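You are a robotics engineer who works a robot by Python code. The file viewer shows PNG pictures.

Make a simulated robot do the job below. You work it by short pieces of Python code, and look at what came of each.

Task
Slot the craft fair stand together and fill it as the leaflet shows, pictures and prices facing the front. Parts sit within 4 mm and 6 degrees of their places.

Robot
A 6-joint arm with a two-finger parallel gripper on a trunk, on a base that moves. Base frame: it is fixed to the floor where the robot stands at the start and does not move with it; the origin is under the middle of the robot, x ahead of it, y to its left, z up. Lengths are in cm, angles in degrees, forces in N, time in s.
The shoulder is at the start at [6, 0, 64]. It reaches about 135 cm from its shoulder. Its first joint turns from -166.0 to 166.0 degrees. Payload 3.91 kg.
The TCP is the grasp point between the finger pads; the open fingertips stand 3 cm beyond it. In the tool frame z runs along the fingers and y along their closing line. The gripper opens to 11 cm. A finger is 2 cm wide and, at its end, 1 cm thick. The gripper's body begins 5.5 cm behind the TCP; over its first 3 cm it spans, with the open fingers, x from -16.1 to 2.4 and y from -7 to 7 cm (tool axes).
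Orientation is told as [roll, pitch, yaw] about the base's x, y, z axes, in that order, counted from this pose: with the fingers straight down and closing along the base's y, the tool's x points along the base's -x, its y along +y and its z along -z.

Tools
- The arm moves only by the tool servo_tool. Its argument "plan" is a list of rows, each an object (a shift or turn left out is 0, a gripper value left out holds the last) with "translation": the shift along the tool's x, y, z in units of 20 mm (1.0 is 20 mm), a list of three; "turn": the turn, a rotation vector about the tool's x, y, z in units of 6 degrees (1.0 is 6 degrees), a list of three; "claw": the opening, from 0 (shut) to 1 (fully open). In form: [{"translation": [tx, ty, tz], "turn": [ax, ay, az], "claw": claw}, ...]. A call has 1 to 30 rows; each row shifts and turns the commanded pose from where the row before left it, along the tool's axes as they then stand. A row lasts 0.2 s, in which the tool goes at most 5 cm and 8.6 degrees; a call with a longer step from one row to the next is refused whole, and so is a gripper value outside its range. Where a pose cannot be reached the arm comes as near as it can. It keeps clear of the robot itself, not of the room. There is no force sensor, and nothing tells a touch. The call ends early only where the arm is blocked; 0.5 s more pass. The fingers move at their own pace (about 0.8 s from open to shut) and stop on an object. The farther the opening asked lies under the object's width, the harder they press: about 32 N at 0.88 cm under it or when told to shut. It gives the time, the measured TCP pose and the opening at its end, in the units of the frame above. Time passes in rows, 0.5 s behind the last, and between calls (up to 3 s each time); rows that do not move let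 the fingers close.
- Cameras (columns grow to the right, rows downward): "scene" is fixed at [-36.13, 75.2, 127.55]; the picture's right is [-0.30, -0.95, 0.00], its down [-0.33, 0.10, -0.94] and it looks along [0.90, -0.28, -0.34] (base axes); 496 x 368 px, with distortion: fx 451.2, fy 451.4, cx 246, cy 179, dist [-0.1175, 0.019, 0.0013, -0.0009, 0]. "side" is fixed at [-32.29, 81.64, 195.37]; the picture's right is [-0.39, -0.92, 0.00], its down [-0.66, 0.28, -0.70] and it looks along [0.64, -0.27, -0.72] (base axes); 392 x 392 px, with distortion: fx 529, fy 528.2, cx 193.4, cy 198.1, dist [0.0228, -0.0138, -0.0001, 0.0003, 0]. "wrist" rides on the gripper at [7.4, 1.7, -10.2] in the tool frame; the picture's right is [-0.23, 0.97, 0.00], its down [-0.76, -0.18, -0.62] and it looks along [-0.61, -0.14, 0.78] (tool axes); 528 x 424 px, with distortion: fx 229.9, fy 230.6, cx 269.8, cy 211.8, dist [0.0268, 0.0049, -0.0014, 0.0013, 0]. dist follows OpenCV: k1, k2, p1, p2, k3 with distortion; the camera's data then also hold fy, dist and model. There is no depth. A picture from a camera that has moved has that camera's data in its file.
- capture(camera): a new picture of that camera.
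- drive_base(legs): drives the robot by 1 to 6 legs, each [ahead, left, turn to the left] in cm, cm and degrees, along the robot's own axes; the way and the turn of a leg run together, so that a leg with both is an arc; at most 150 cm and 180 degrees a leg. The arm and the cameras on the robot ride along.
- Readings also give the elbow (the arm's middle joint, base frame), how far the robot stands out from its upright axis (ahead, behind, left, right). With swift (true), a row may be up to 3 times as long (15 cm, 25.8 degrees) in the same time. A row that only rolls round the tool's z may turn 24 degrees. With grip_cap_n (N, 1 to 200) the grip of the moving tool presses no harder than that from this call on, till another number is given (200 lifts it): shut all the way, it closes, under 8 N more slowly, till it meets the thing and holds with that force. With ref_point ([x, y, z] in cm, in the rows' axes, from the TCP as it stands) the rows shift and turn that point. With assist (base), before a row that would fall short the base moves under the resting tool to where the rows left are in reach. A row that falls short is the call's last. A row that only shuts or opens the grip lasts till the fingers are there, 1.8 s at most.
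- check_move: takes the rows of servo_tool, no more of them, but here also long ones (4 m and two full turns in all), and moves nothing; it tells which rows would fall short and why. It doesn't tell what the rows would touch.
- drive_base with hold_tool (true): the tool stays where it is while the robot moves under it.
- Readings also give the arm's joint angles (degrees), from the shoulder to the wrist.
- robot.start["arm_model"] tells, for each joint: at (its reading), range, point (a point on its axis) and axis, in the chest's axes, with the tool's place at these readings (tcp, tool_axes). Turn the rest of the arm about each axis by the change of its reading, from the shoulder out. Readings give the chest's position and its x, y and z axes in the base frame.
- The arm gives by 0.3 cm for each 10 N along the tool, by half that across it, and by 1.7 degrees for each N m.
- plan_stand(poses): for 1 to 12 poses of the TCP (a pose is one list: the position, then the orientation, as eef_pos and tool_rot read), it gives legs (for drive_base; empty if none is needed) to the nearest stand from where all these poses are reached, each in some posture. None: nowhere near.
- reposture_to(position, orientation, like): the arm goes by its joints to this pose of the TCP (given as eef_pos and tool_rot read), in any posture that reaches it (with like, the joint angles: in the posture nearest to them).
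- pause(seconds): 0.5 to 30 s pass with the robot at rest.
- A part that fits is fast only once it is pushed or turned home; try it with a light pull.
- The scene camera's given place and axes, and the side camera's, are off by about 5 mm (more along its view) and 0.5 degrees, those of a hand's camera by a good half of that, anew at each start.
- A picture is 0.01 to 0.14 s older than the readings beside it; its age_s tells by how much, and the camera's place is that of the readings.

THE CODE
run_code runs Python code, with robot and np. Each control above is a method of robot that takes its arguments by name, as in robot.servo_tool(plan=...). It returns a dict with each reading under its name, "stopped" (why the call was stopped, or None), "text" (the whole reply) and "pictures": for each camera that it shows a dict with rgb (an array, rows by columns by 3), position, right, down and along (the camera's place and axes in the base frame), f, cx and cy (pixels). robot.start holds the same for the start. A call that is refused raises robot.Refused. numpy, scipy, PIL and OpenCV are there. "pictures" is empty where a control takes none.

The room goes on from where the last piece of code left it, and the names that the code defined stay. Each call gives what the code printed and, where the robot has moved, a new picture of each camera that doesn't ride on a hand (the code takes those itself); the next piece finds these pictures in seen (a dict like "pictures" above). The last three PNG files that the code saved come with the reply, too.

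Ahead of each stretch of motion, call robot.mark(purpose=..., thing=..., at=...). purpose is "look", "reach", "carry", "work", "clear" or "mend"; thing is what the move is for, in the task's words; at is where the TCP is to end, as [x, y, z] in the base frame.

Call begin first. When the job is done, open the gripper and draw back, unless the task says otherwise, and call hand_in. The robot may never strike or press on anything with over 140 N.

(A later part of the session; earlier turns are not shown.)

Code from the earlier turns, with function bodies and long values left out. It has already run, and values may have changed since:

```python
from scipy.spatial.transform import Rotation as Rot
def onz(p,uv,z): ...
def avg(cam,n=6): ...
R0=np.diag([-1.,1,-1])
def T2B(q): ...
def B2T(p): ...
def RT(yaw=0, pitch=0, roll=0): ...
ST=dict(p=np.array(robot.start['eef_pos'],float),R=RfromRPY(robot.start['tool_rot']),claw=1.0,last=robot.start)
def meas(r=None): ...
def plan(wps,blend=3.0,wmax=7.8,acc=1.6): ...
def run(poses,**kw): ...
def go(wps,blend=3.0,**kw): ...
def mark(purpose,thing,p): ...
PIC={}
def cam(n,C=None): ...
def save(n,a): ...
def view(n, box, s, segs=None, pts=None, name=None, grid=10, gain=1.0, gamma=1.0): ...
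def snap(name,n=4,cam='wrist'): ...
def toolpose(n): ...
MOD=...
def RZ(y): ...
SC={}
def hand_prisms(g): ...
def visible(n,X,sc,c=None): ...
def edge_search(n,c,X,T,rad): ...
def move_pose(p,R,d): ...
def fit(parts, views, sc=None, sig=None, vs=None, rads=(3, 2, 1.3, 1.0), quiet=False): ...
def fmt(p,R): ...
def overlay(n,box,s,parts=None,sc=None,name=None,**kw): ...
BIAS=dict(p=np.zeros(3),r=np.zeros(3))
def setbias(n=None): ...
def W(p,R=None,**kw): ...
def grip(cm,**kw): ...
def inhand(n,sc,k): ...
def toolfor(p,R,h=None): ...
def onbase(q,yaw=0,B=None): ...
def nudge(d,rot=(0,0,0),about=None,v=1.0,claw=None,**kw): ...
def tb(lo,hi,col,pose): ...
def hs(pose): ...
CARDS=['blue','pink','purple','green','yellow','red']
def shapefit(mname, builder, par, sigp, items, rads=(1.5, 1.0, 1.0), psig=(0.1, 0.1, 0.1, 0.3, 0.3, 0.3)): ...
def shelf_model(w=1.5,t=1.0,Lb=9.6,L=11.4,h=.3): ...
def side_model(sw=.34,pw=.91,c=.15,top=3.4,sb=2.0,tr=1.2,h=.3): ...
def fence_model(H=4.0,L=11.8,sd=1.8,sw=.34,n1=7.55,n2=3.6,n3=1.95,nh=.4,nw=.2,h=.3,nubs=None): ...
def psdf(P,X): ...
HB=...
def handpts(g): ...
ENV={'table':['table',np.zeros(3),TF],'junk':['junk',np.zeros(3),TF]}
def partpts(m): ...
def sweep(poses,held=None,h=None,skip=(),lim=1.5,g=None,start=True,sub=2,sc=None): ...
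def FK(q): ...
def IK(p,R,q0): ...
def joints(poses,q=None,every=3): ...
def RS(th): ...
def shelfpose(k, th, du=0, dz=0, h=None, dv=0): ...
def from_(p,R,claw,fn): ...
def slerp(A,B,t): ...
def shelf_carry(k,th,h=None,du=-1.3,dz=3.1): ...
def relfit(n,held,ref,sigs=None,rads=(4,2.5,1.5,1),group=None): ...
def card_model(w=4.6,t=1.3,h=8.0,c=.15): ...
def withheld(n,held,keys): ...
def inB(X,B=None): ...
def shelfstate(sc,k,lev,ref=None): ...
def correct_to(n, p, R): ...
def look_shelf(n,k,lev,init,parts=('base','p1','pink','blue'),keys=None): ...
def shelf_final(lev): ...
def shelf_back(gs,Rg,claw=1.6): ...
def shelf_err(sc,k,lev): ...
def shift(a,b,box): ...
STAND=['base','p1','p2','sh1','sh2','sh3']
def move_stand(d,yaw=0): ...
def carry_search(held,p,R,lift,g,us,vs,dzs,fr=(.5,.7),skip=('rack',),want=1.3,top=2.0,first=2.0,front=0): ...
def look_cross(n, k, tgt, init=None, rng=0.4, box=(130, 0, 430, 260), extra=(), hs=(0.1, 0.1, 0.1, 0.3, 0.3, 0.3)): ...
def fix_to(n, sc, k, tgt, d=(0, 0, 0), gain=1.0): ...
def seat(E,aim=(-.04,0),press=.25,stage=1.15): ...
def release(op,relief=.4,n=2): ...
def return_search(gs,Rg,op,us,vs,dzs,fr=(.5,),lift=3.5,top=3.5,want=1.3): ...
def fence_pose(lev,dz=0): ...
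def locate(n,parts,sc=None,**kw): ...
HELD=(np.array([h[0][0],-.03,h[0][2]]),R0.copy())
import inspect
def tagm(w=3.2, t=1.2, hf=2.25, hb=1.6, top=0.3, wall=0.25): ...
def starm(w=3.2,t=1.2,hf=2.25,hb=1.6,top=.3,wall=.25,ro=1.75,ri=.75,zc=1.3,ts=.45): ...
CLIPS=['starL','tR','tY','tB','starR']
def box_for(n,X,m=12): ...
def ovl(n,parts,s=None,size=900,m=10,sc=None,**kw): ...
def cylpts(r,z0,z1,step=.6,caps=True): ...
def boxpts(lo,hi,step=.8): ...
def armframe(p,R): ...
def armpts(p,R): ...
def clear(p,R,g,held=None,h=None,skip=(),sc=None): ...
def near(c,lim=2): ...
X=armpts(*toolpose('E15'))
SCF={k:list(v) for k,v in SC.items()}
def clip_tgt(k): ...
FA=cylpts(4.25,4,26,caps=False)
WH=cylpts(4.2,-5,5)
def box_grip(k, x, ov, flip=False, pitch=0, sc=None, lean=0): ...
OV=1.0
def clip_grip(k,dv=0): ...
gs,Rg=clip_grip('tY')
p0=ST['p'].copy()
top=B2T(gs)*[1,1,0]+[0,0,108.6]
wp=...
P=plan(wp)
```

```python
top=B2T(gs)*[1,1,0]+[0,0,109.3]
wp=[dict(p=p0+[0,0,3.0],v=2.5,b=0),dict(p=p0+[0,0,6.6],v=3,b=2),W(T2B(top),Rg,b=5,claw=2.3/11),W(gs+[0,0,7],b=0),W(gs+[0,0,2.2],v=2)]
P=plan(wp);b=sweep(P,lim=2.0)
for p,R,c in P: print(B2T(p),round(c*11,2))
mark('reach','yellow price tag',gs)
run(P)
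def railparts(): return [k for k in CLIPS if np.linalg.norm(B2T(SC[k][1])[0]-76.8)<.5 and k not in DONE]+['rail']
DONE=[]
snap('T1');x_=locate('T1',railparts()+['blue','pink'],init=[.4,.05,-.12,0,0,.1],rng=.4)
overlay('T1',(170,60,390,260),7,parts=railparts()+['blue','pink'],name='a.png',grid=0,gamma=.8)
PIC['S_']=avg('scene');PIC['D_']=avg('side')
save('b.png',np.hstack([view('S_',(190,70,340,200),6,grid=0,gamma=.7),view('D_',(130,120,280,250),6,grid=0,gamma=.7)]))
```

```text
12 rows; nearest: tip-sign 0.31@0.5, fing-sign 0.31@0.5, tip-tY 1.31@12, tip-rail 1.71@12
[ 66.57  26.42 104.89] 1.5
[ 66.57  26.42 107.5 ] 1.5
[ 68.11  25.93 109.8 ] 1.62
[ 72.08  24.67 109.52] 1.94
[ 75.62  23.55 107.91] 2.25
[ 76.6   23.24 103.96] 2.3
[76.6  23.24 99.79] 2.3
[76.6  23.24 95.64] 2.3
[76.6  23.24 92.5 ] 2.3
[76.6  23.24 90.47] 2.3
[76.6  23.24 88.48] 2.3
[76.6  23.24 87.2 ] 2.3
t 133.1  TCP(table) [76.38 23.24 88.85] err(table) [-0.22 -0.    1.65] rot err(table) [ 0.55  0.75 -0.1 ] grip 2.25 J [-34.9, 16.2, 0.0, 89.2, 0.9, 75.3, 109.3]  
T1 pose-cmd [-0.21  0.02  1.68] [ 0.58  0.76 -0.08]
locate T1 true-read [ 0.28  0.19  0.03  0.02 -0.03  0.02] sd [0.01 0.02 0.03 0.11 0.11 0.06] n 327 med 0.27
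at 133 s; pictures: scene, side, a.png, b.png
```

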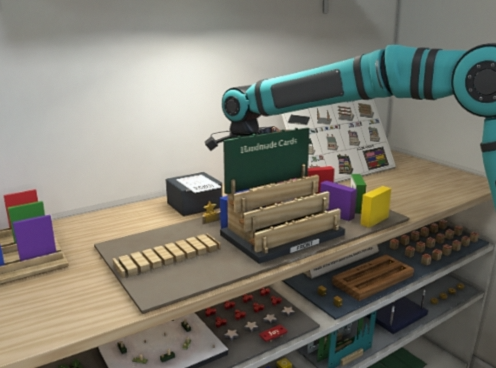

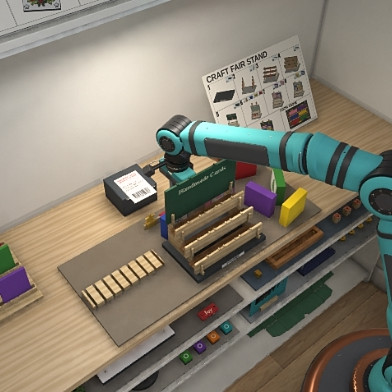

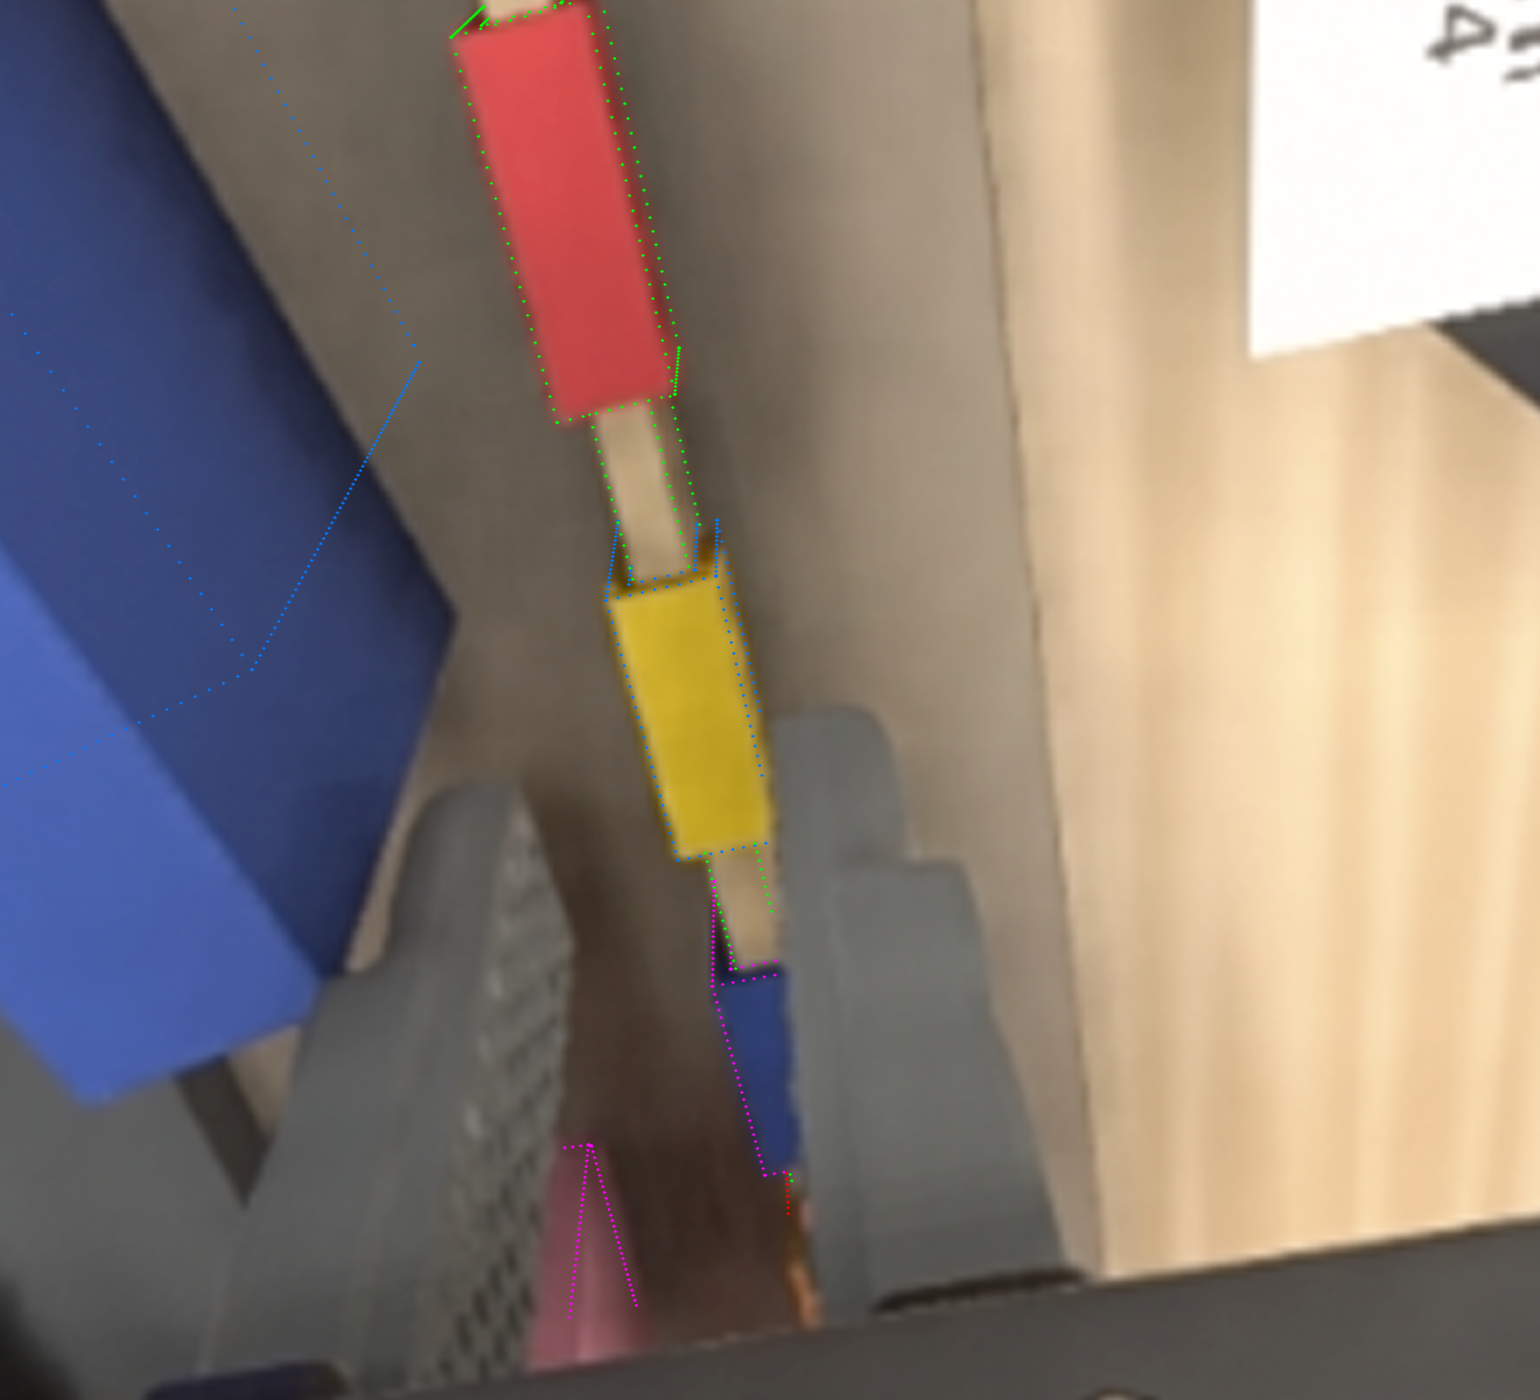

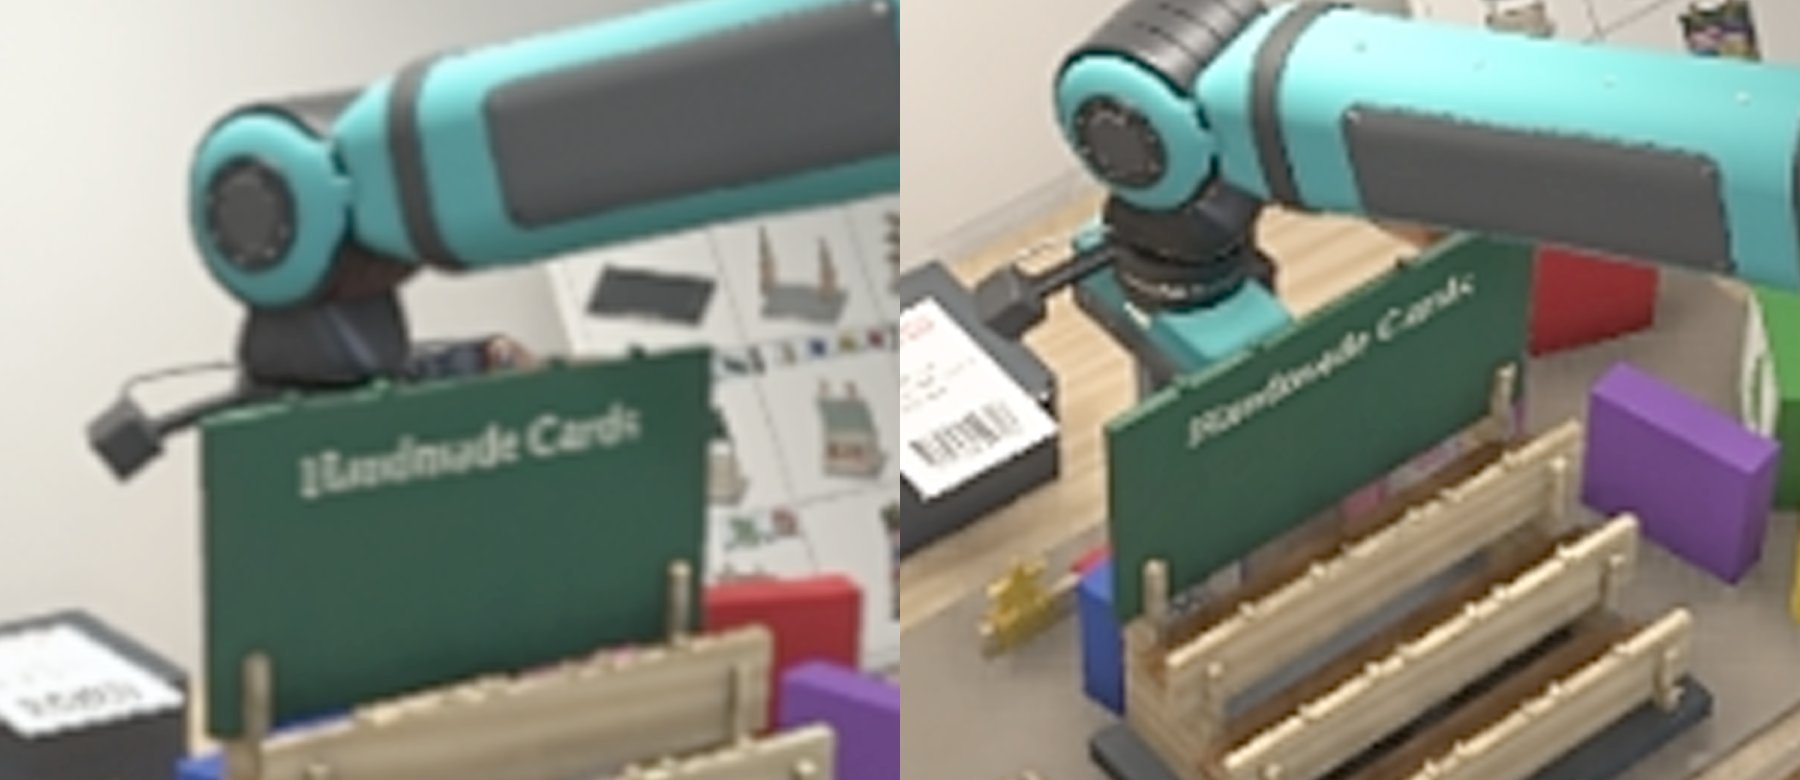

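```python
print(ST['last']['text'])
save('a.png',view('T1',(0,0,528,424),3,grid=0,gamma=.7))
save('b.png',np.vstack([overlay('S_',(190,130,330,260),9,parts=['blue','sign','base','red'],grid=0,gamma=.7)]))
save('c.png',np.vstack([overlay('D_',(130,140,270,270),9,parts=['blue','sign','base','red'],grid=0,gamma=.7)]))
print(near(clear(*toolpose('T1'),2.25),5))
```

```text
time_s: 133.1
eef_pos: [67.24, 43.04, 88.85]
tool_rot: [-1.0, 0.5, -74.6]
grip_width: 2.25
joint angles: [-34.9, 16.2, 0.0, 89.2, 0.9, 75.3, 109.3]
elbow: [23.48, 12.32, 119.83]
joints allow a turn about the tool's z of: [60.0, -280.0]
robot x, y, heading: [-0.03, 0.24, -0.1]
stands out: [74.2, 30.5, 53.1, 30.5]
chest position: [6.07, 0.0, 64.01]
chest axes: [[1.0, 0.0, -0.0017], [0.0, 1.0, -0.0005], [0.0017, 0.0005, 1.0]]
fing-blue 2.32, tip-blue 2.35, tip-tY 2.81, tip-tR 3.54, tip-tB 3.89
at 133 s; pictures: a.png, b.png, c.png
```

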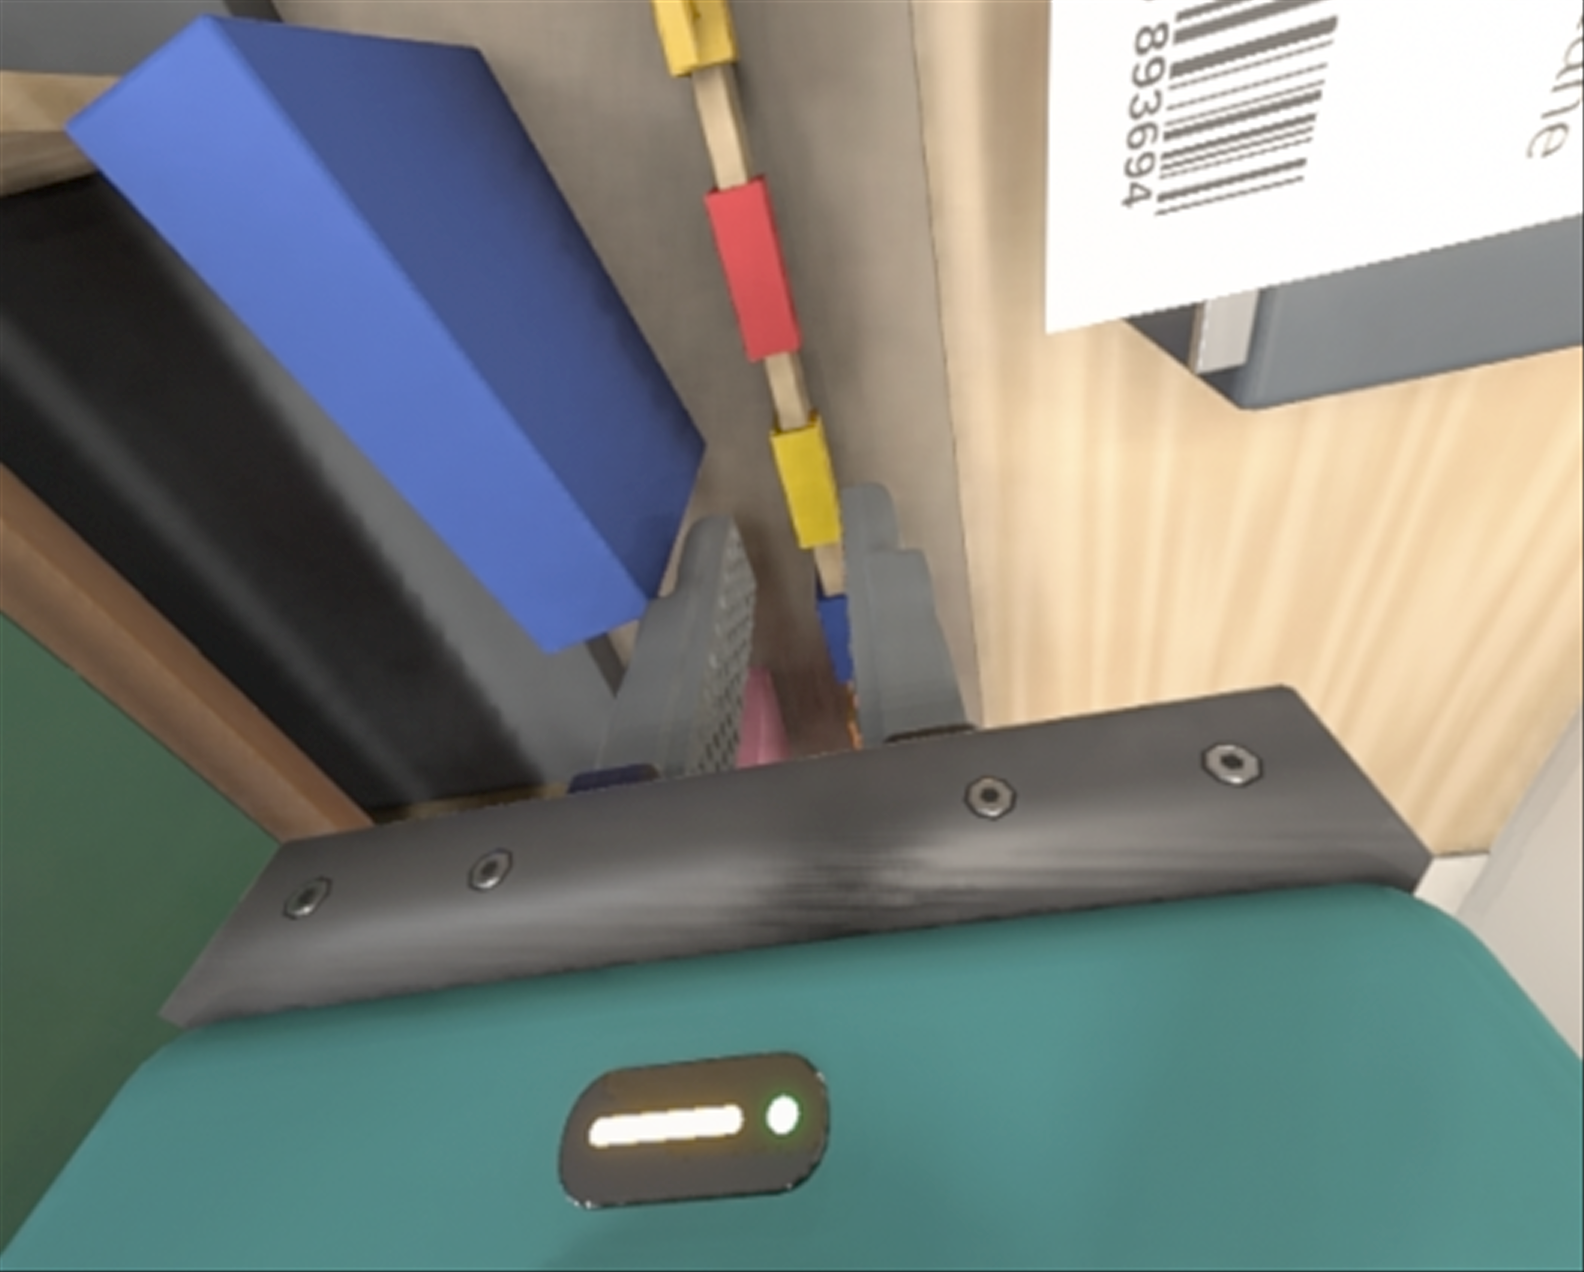

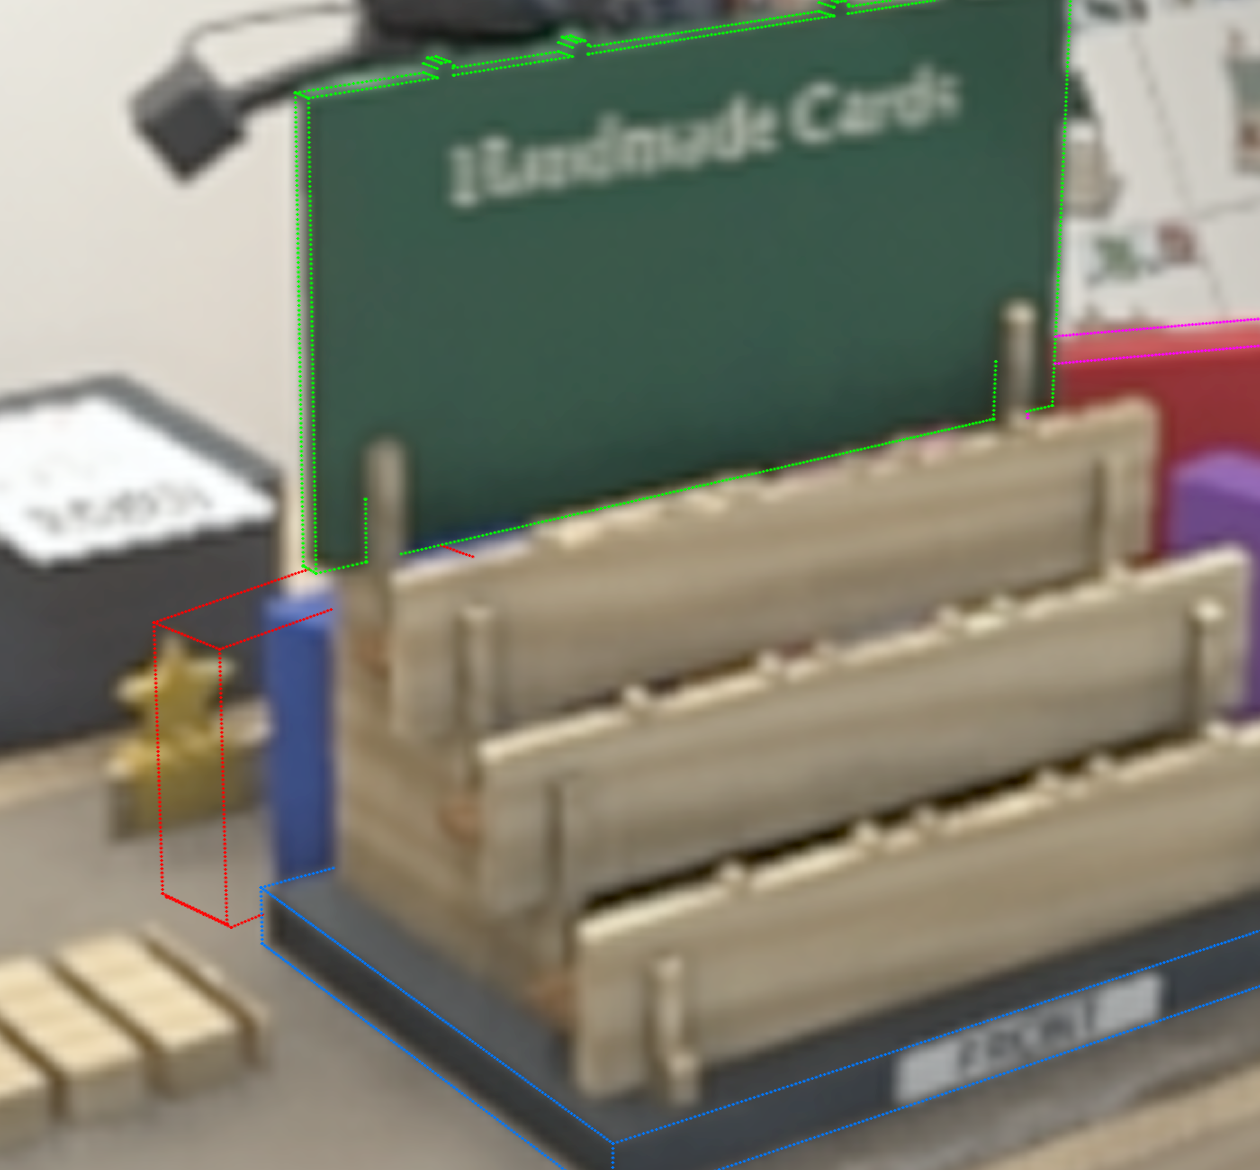

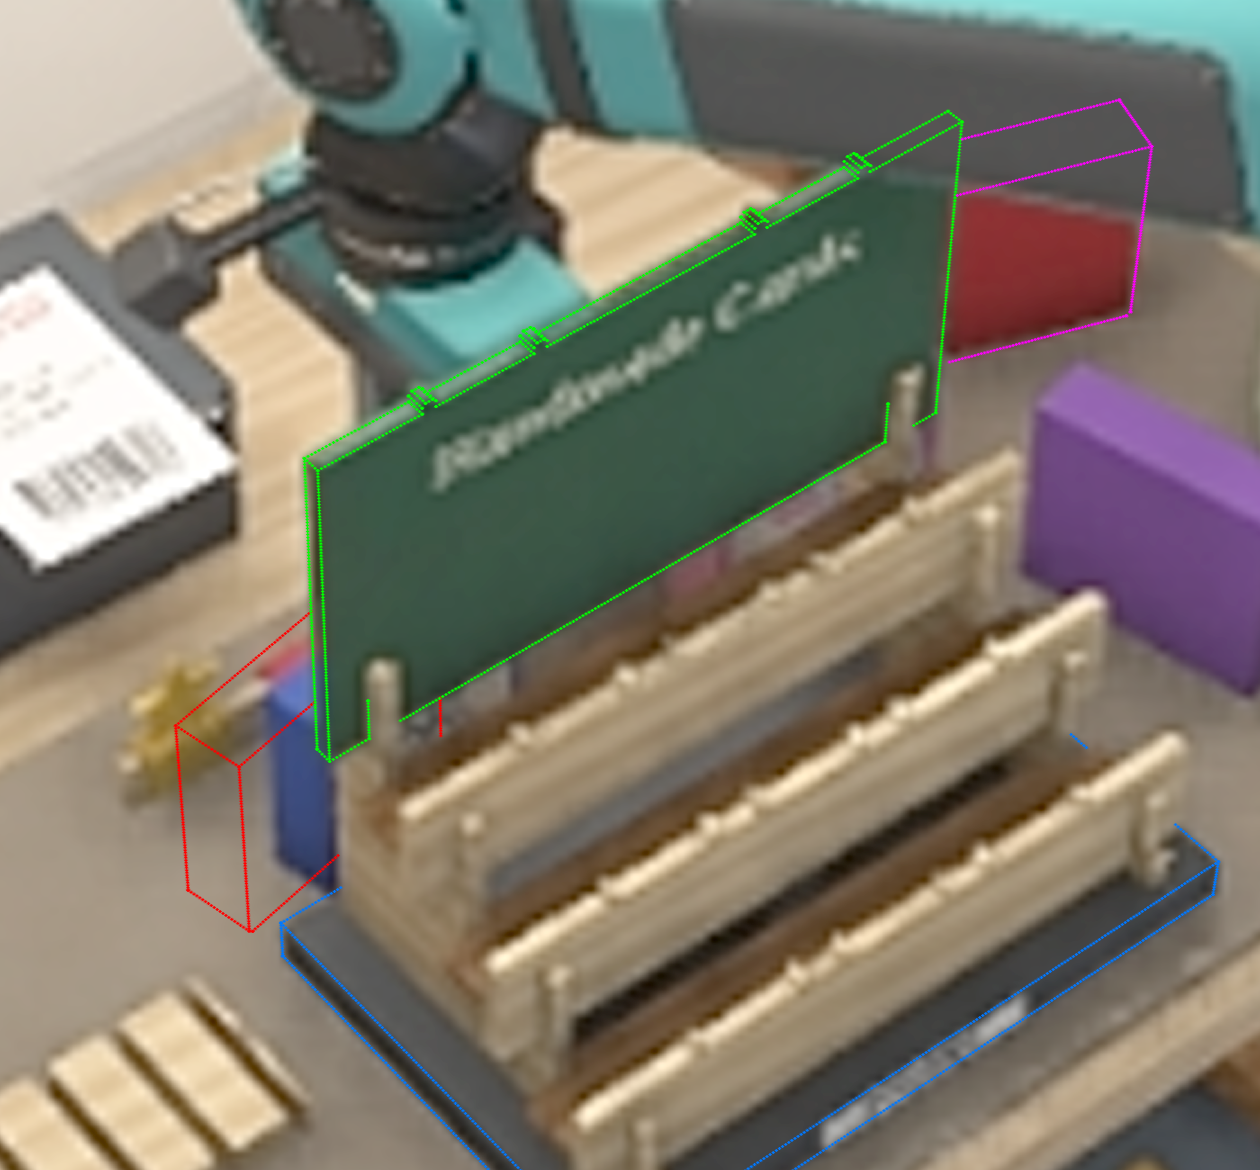

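```python
c=cam('T1');pts=[(217/3,17/3),(70/3,127/3),(553/3,651/3)]
print([B2T(onz(c,q,88.6)) for q in pts], B2T(onz(c,(705/3,445/3),80.72)),B2T(onz(c,(478/3,50/3),80.72)))
old_blue=list(SC['blue'])
A,B_,C_=[onz(c,q,88.6) for q in pts];ctr=(A+C_)/2;ctr[2]=80.72;d=B2T(C_-B_);yaw=np.degrees(np.arctan2(d[1],d[0]));print(B2T(ctr),yaw)
SC['blue']=['card',ctr,RZ(yaw)]
fit(['blue'],['T1','S_','D_'],sig={'blue':[.3,.3,.05,.3,.3,2]},rads=(2.5,1.5,1))
sc1={k:list(v) for k,v in SC.items()}
fit([k for k in CARDS if k!='blue'],['T1','S_','D_'],sc=sc1,sig={k:[.3,.3,.02,.1,.1,2] for k in CARDS},rads=(2.5,1.5,1))
overlay('T1',(0,0,400,300),4,parts=['blue','pink','base','rail'],name='a.png',grid=0,gamma=.7)
print(near(clear(*toolpose('T1'),2.25),3))
for k,dv in [('tY',0),('tY',-.5),('tR',0),('tR',.5),('starL',0)]:
    p,R=clip_grip(k,dv);print(k,dv,near(clear(p,R,1.6,skip=(k,'rail')),1.2))
```

```text
[array([72.3 , 32.88, 88.6 ]), array([69.81, 32.39, 88.6 ]), array([71.75, 23.55, 88.6 ])] [73.99 24.05 80.72] [72.15 32.89 80.72]
[72.02 28.21 80.72] -77.63364588270765
blue [71.82 28.19 80.65] [ -0.19  -0.05 -78.04] d [-0.02 -0.2  -0.07 -0.19 -0.05 -0.41] sd [0.02 0.02 0.02 0.15 0.16 0.18] {'T1': (230, 0.16), 'S_': (115, 0.45), 'D_': (116, 0.42)}
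pink [71.96 11.18 80.72] [  0.13  -0.16 -93.93] d [ 0.08  0.15  0.   -0.   -0.   -0.69] sd [0.19 0.07 0.02 0.1  0.1  1.23] {'T1': (34, 0.23), 'S_': (32, 0.28), 'D_': (37, 0.36)}
purple [62.61  3.76 80.67] [-0.11  0.12 12.84] d [ 0.07 -0.02 -0.    0.    0.    0.13] sd [0.1  0.12 0.02 0.1  0.1  1.51] {'S_': (249, 0.24), 'D_': (285, 0.15)}
green [63.42 -4.39 80.72] [  0.05   0.02 141.17] d [ 0.05 -0.07 -0.    0.   -0.    0.79] sd [0.16 0.1  0.02 0.1  0.1  1.16] {'S_': (167, 0.32), 'D_': (203, 0.28)}
yellow [54.35 -1.43 80.75] [  0.25  -0.01 100.05] d [-0.08 -0.06 -0.    0.    0.    0.57] sd [0.12 0.09 0.02 0.1  0.1  1.19] {'S_': (288, 0.22), 'D_': (291, 0.18)}
red [76.41 -1.52 80.72] [-0.03  0.03 72.22] d [ 0.08 -0.03 -0.   -0.    0.    0.11] sd [0.19 0.21 0.02 0.1  0.1  1.93] {'S_': (109, 0.39), 'D_': (69, 0.2)}
fing-blue 0.26, tip-blue 0.45, tip-tY 2.81
tY 0 fing-blue 0.53, arm-sign 0.82, tip-blue 0.95
tY -0.5 fing-blue 0.59, arm-sign 0.75, tip-blue 0.99
tR 0 arm-sign 0.91, fing-blue 1.17
tR 0.5 arm-sign 0.81
starL 0 arm-sign 0.76
at 133 s; pictures: a.png
```

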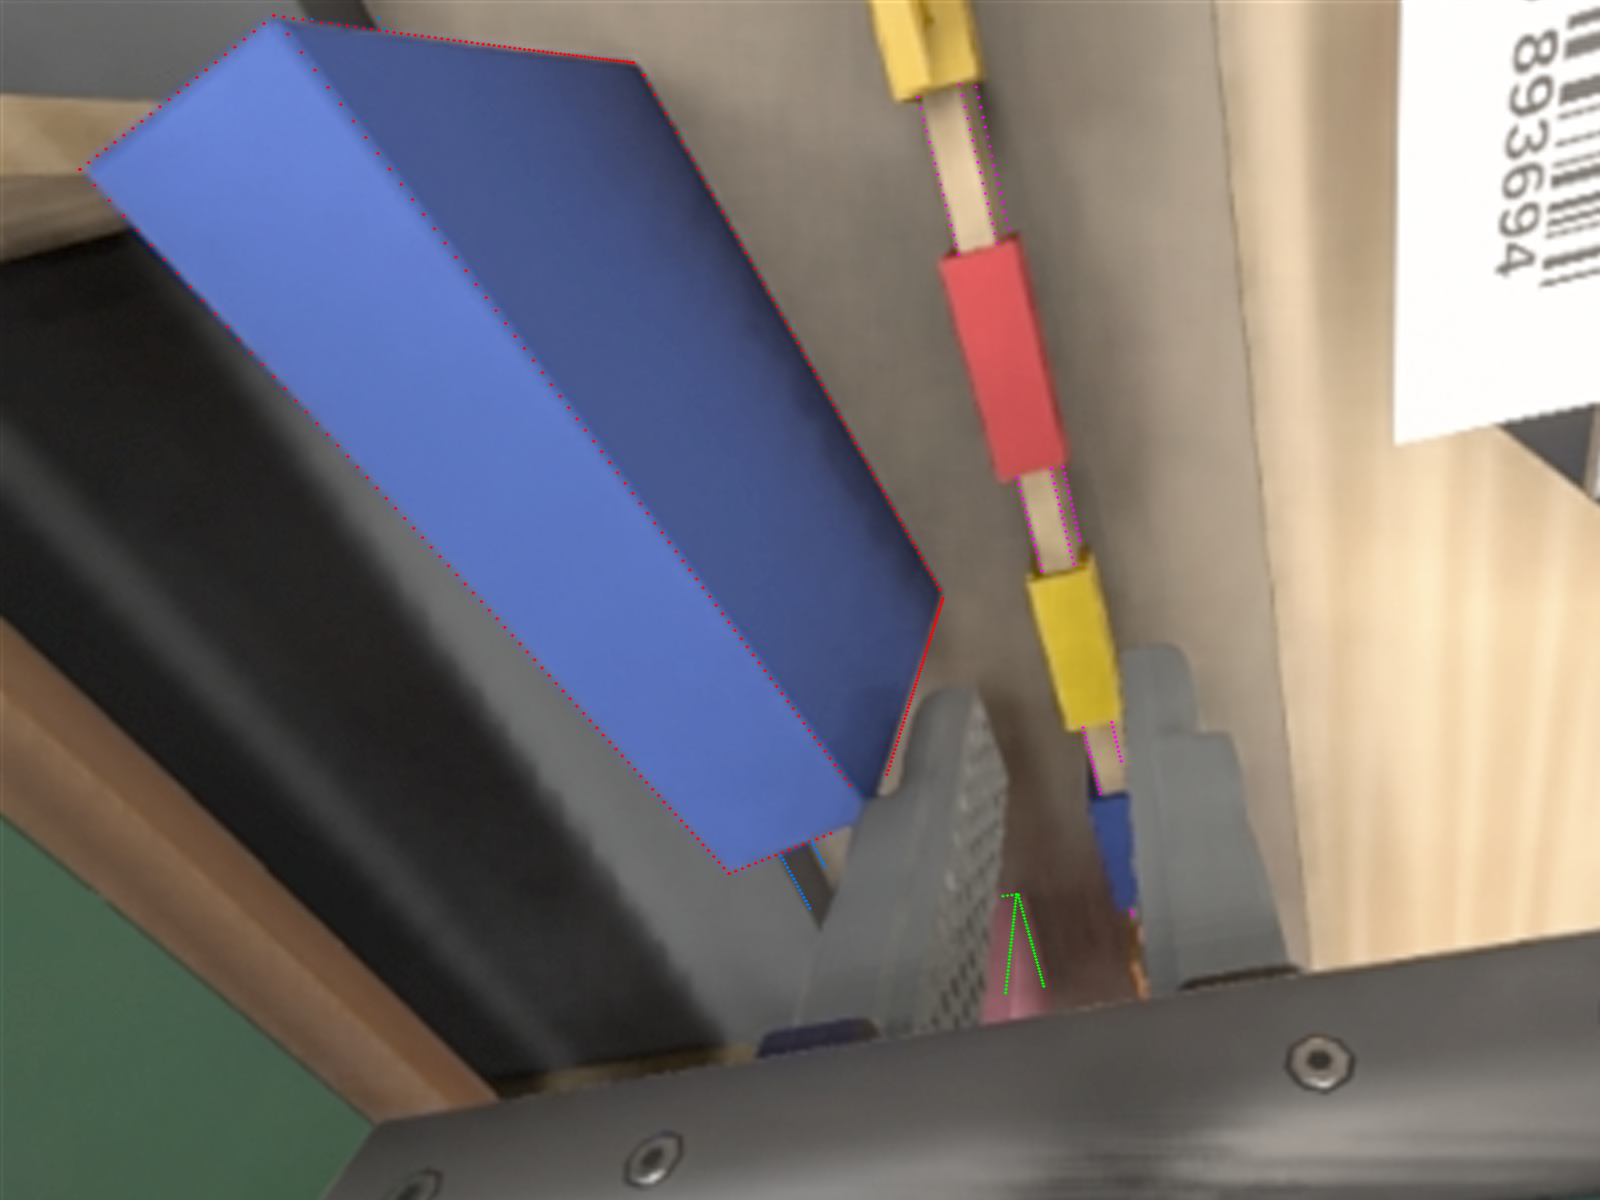

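```python
SC['blue'][1][2]=80.72;SC['blue'][2]=RZ(-78.04)
gs,Rg=clip_grip('tY',-.3)
BIAS['p']=T2B([.05,.1,.15])
mark('mend','yellow price tag',gs+[0,0,1.5])
wp=[W(T2B([76.85,23.0,89.3]),Rg,v=1.5,b=0,claw=1.8/11)]
run(plan(wp)+[plan(wp)[-1]])
P=plan([W(gs+[0,0,1.5],v=1.0)]);sweep(P,lim=1.2);run(P)
snap('T2');x_=locate('T2',railparts()+['blue','pink'],init=[.28,.15,0,0,0,0],rng=.24)
print('TCP true',B2T(toolpose('T2')[0]),'want',B2T(gs))
overlay('T2',(170,60,390,260),7,parts=railparts()+['blue','pink'],name='a.png',grid=0,gamma=.8)
```

```text
t 134.3  TCP(table) [76.48 22.78 89.39] err(table) [-0.32 -0.12  0.24] rot err(table) [ 0.15 -0.25 -0.1 ] grip 1.79 J [-34.8, 15.6, 0.0, 89.4, 0.1, 74.9, 109.3]  
3 rows; nearest: fing-blue 0.45@3, tip-tY 0.58@3, tip-blue 0.86@3, tip-rail 0.99@3
t 135.4  TCP(table) [76.59 22.63 86.68] err(table) [-0.16 -0.16  0.23] rot err(table) [ 0.15 -0.15 -0.1 ] grip 1.79 J [-34.7, 16.1, 0.0, 91.5, 0.1, 72.3, 109.2]  
T2 pose-cmd [-0.2  -0.15  0.19] [ 0.12 -0.13 -0.08]
locate T2 true-read [0.34 0.23 0.13 0.05 0.01 0.08] sd [0.01 0.01 0.02 0.11 0.11 0.07] n 421 med 0.30
TCP true [76.89 22.87 86.77] want [76.8  22.89 85.1 ]
at 135 s; pictures: scene, side, a.png
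```

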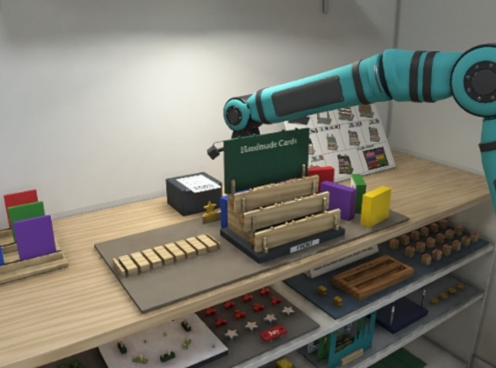

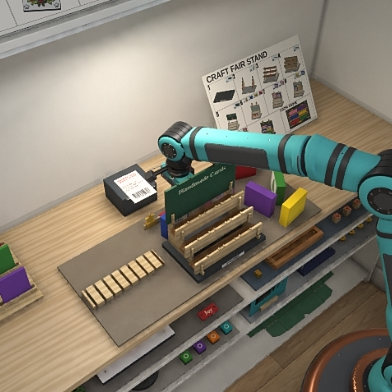

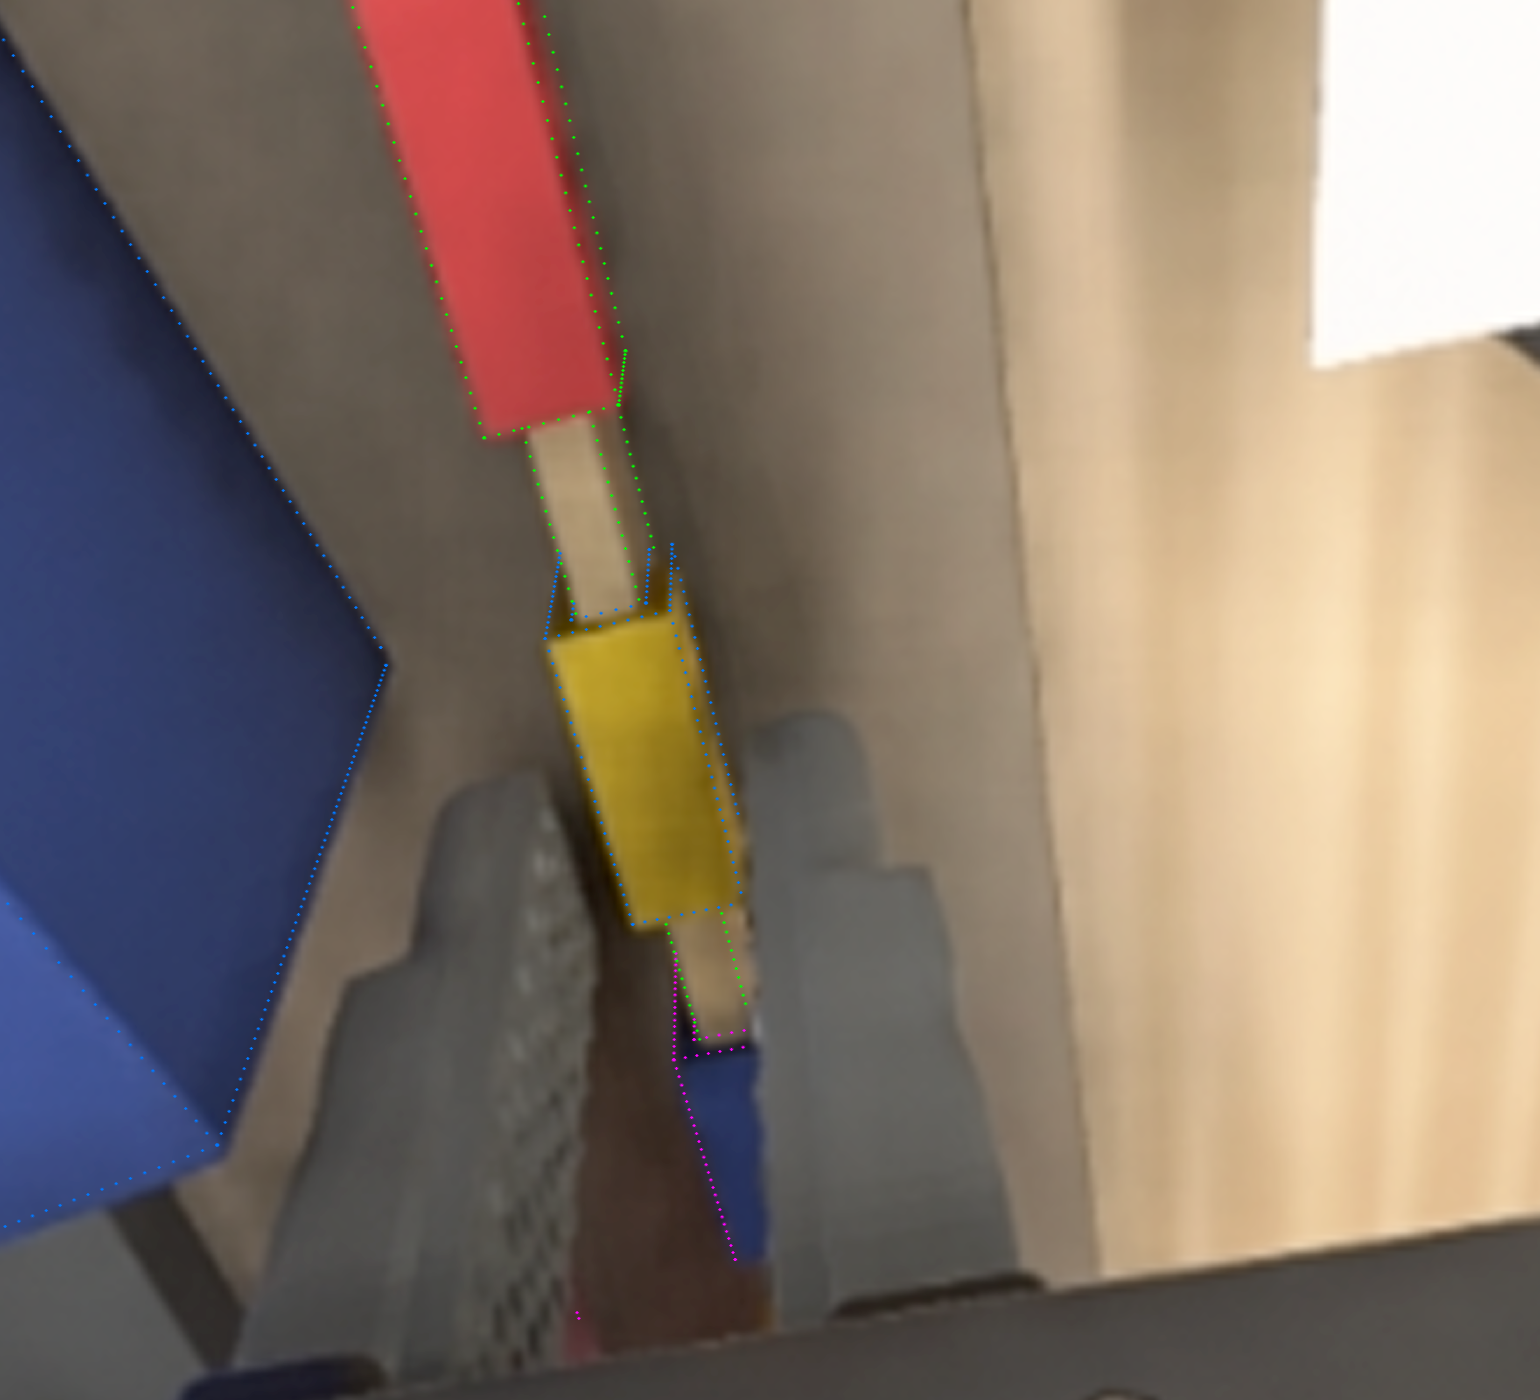

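```python
mark('reach','yellow price tag',gs)
p,R=correct_to('T2',gs+T2B([.03,0,0]),Rg)
z0=meas()[0][2]
go([dict(p=p,R=R,v=1.0)]);print('went',z0-meas()[0][2])
if z0-meas()[0][2]>1.35:
    grip(0)
snap('T3');x_=locate('T3',[k for k in railparts() if k!='tY']+['blue'],init=x_,rng=.16)
sc={k:list(v) for k,v in SC.items()};fit(['tY'],['T3'],sc=sc,sig={'tY':[.1,.1,.1,1,1,1]},rads=(1.5,1,1));HELD=inhand('T3',sc,'tY')
print('TCP true',B2T(toolpose('T3')[0]))
overlay('T3',(200,110,340,240),11,parts=railparts()+['blue','pink'],sc=sc,name='a.png',grid=0,gamma=.7)
PIC['S_']=avg('scene');PIC['D_']=avg('side')
save('b.png',np.hstack([view('S_',(190,80,340,200),6,grid=0,gamma=.7),view('D_',(130,120,280,240),6,grid=0,gamma=.7)]))
```

```text
t 136.2  TCP(table) [76.41 22.79 84.94] err(table) [-0.28 -0.02  0.16] rot err(table) [ 0.18 -0.02  0.4 ] grip 1.79 J [-34.7, 16.4, 0.0, 92.8, 0.1, 70.7, 108.7]  
went 1.740000000000009
t 136.8  TCP(table) [76.43 22.78 84.94] err(table) [-0.25 -0.03  0.16] rot err(table) [0.18 0.08 0.4 ] grip 1.07 J [-34.7, 16.5, 0.0, 92.8, 0.1, 70.7, 108.7]  
T3 pose-cmd [-0.22 -0.02  0.22] [0.21 0.05 0.37]
locate T3 true-read [ 0.35  0.07  0.12  0.02 -0.02 -0.08] sd [0.01 0.01 0.02 0.11 0.11 0.09] n 305 med 0.38
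tY [76.76 23.14 83.1 ] [ -0.16  -0.28 -89.89] d [ 0.05 -0.04  0.   -0.16 -0.28  0.06] sd [0.04 0.03 0.08 0.73 0.8  0.85] {'T3': (47, 0.2)}
in hand tY [ 0.27 -0.05  2.03] [-0.01 -0.33 -0.18]
TCP true [76.81 22.86 85.13]
at 137 s; pictures: scene, side, a.png, b.png
```

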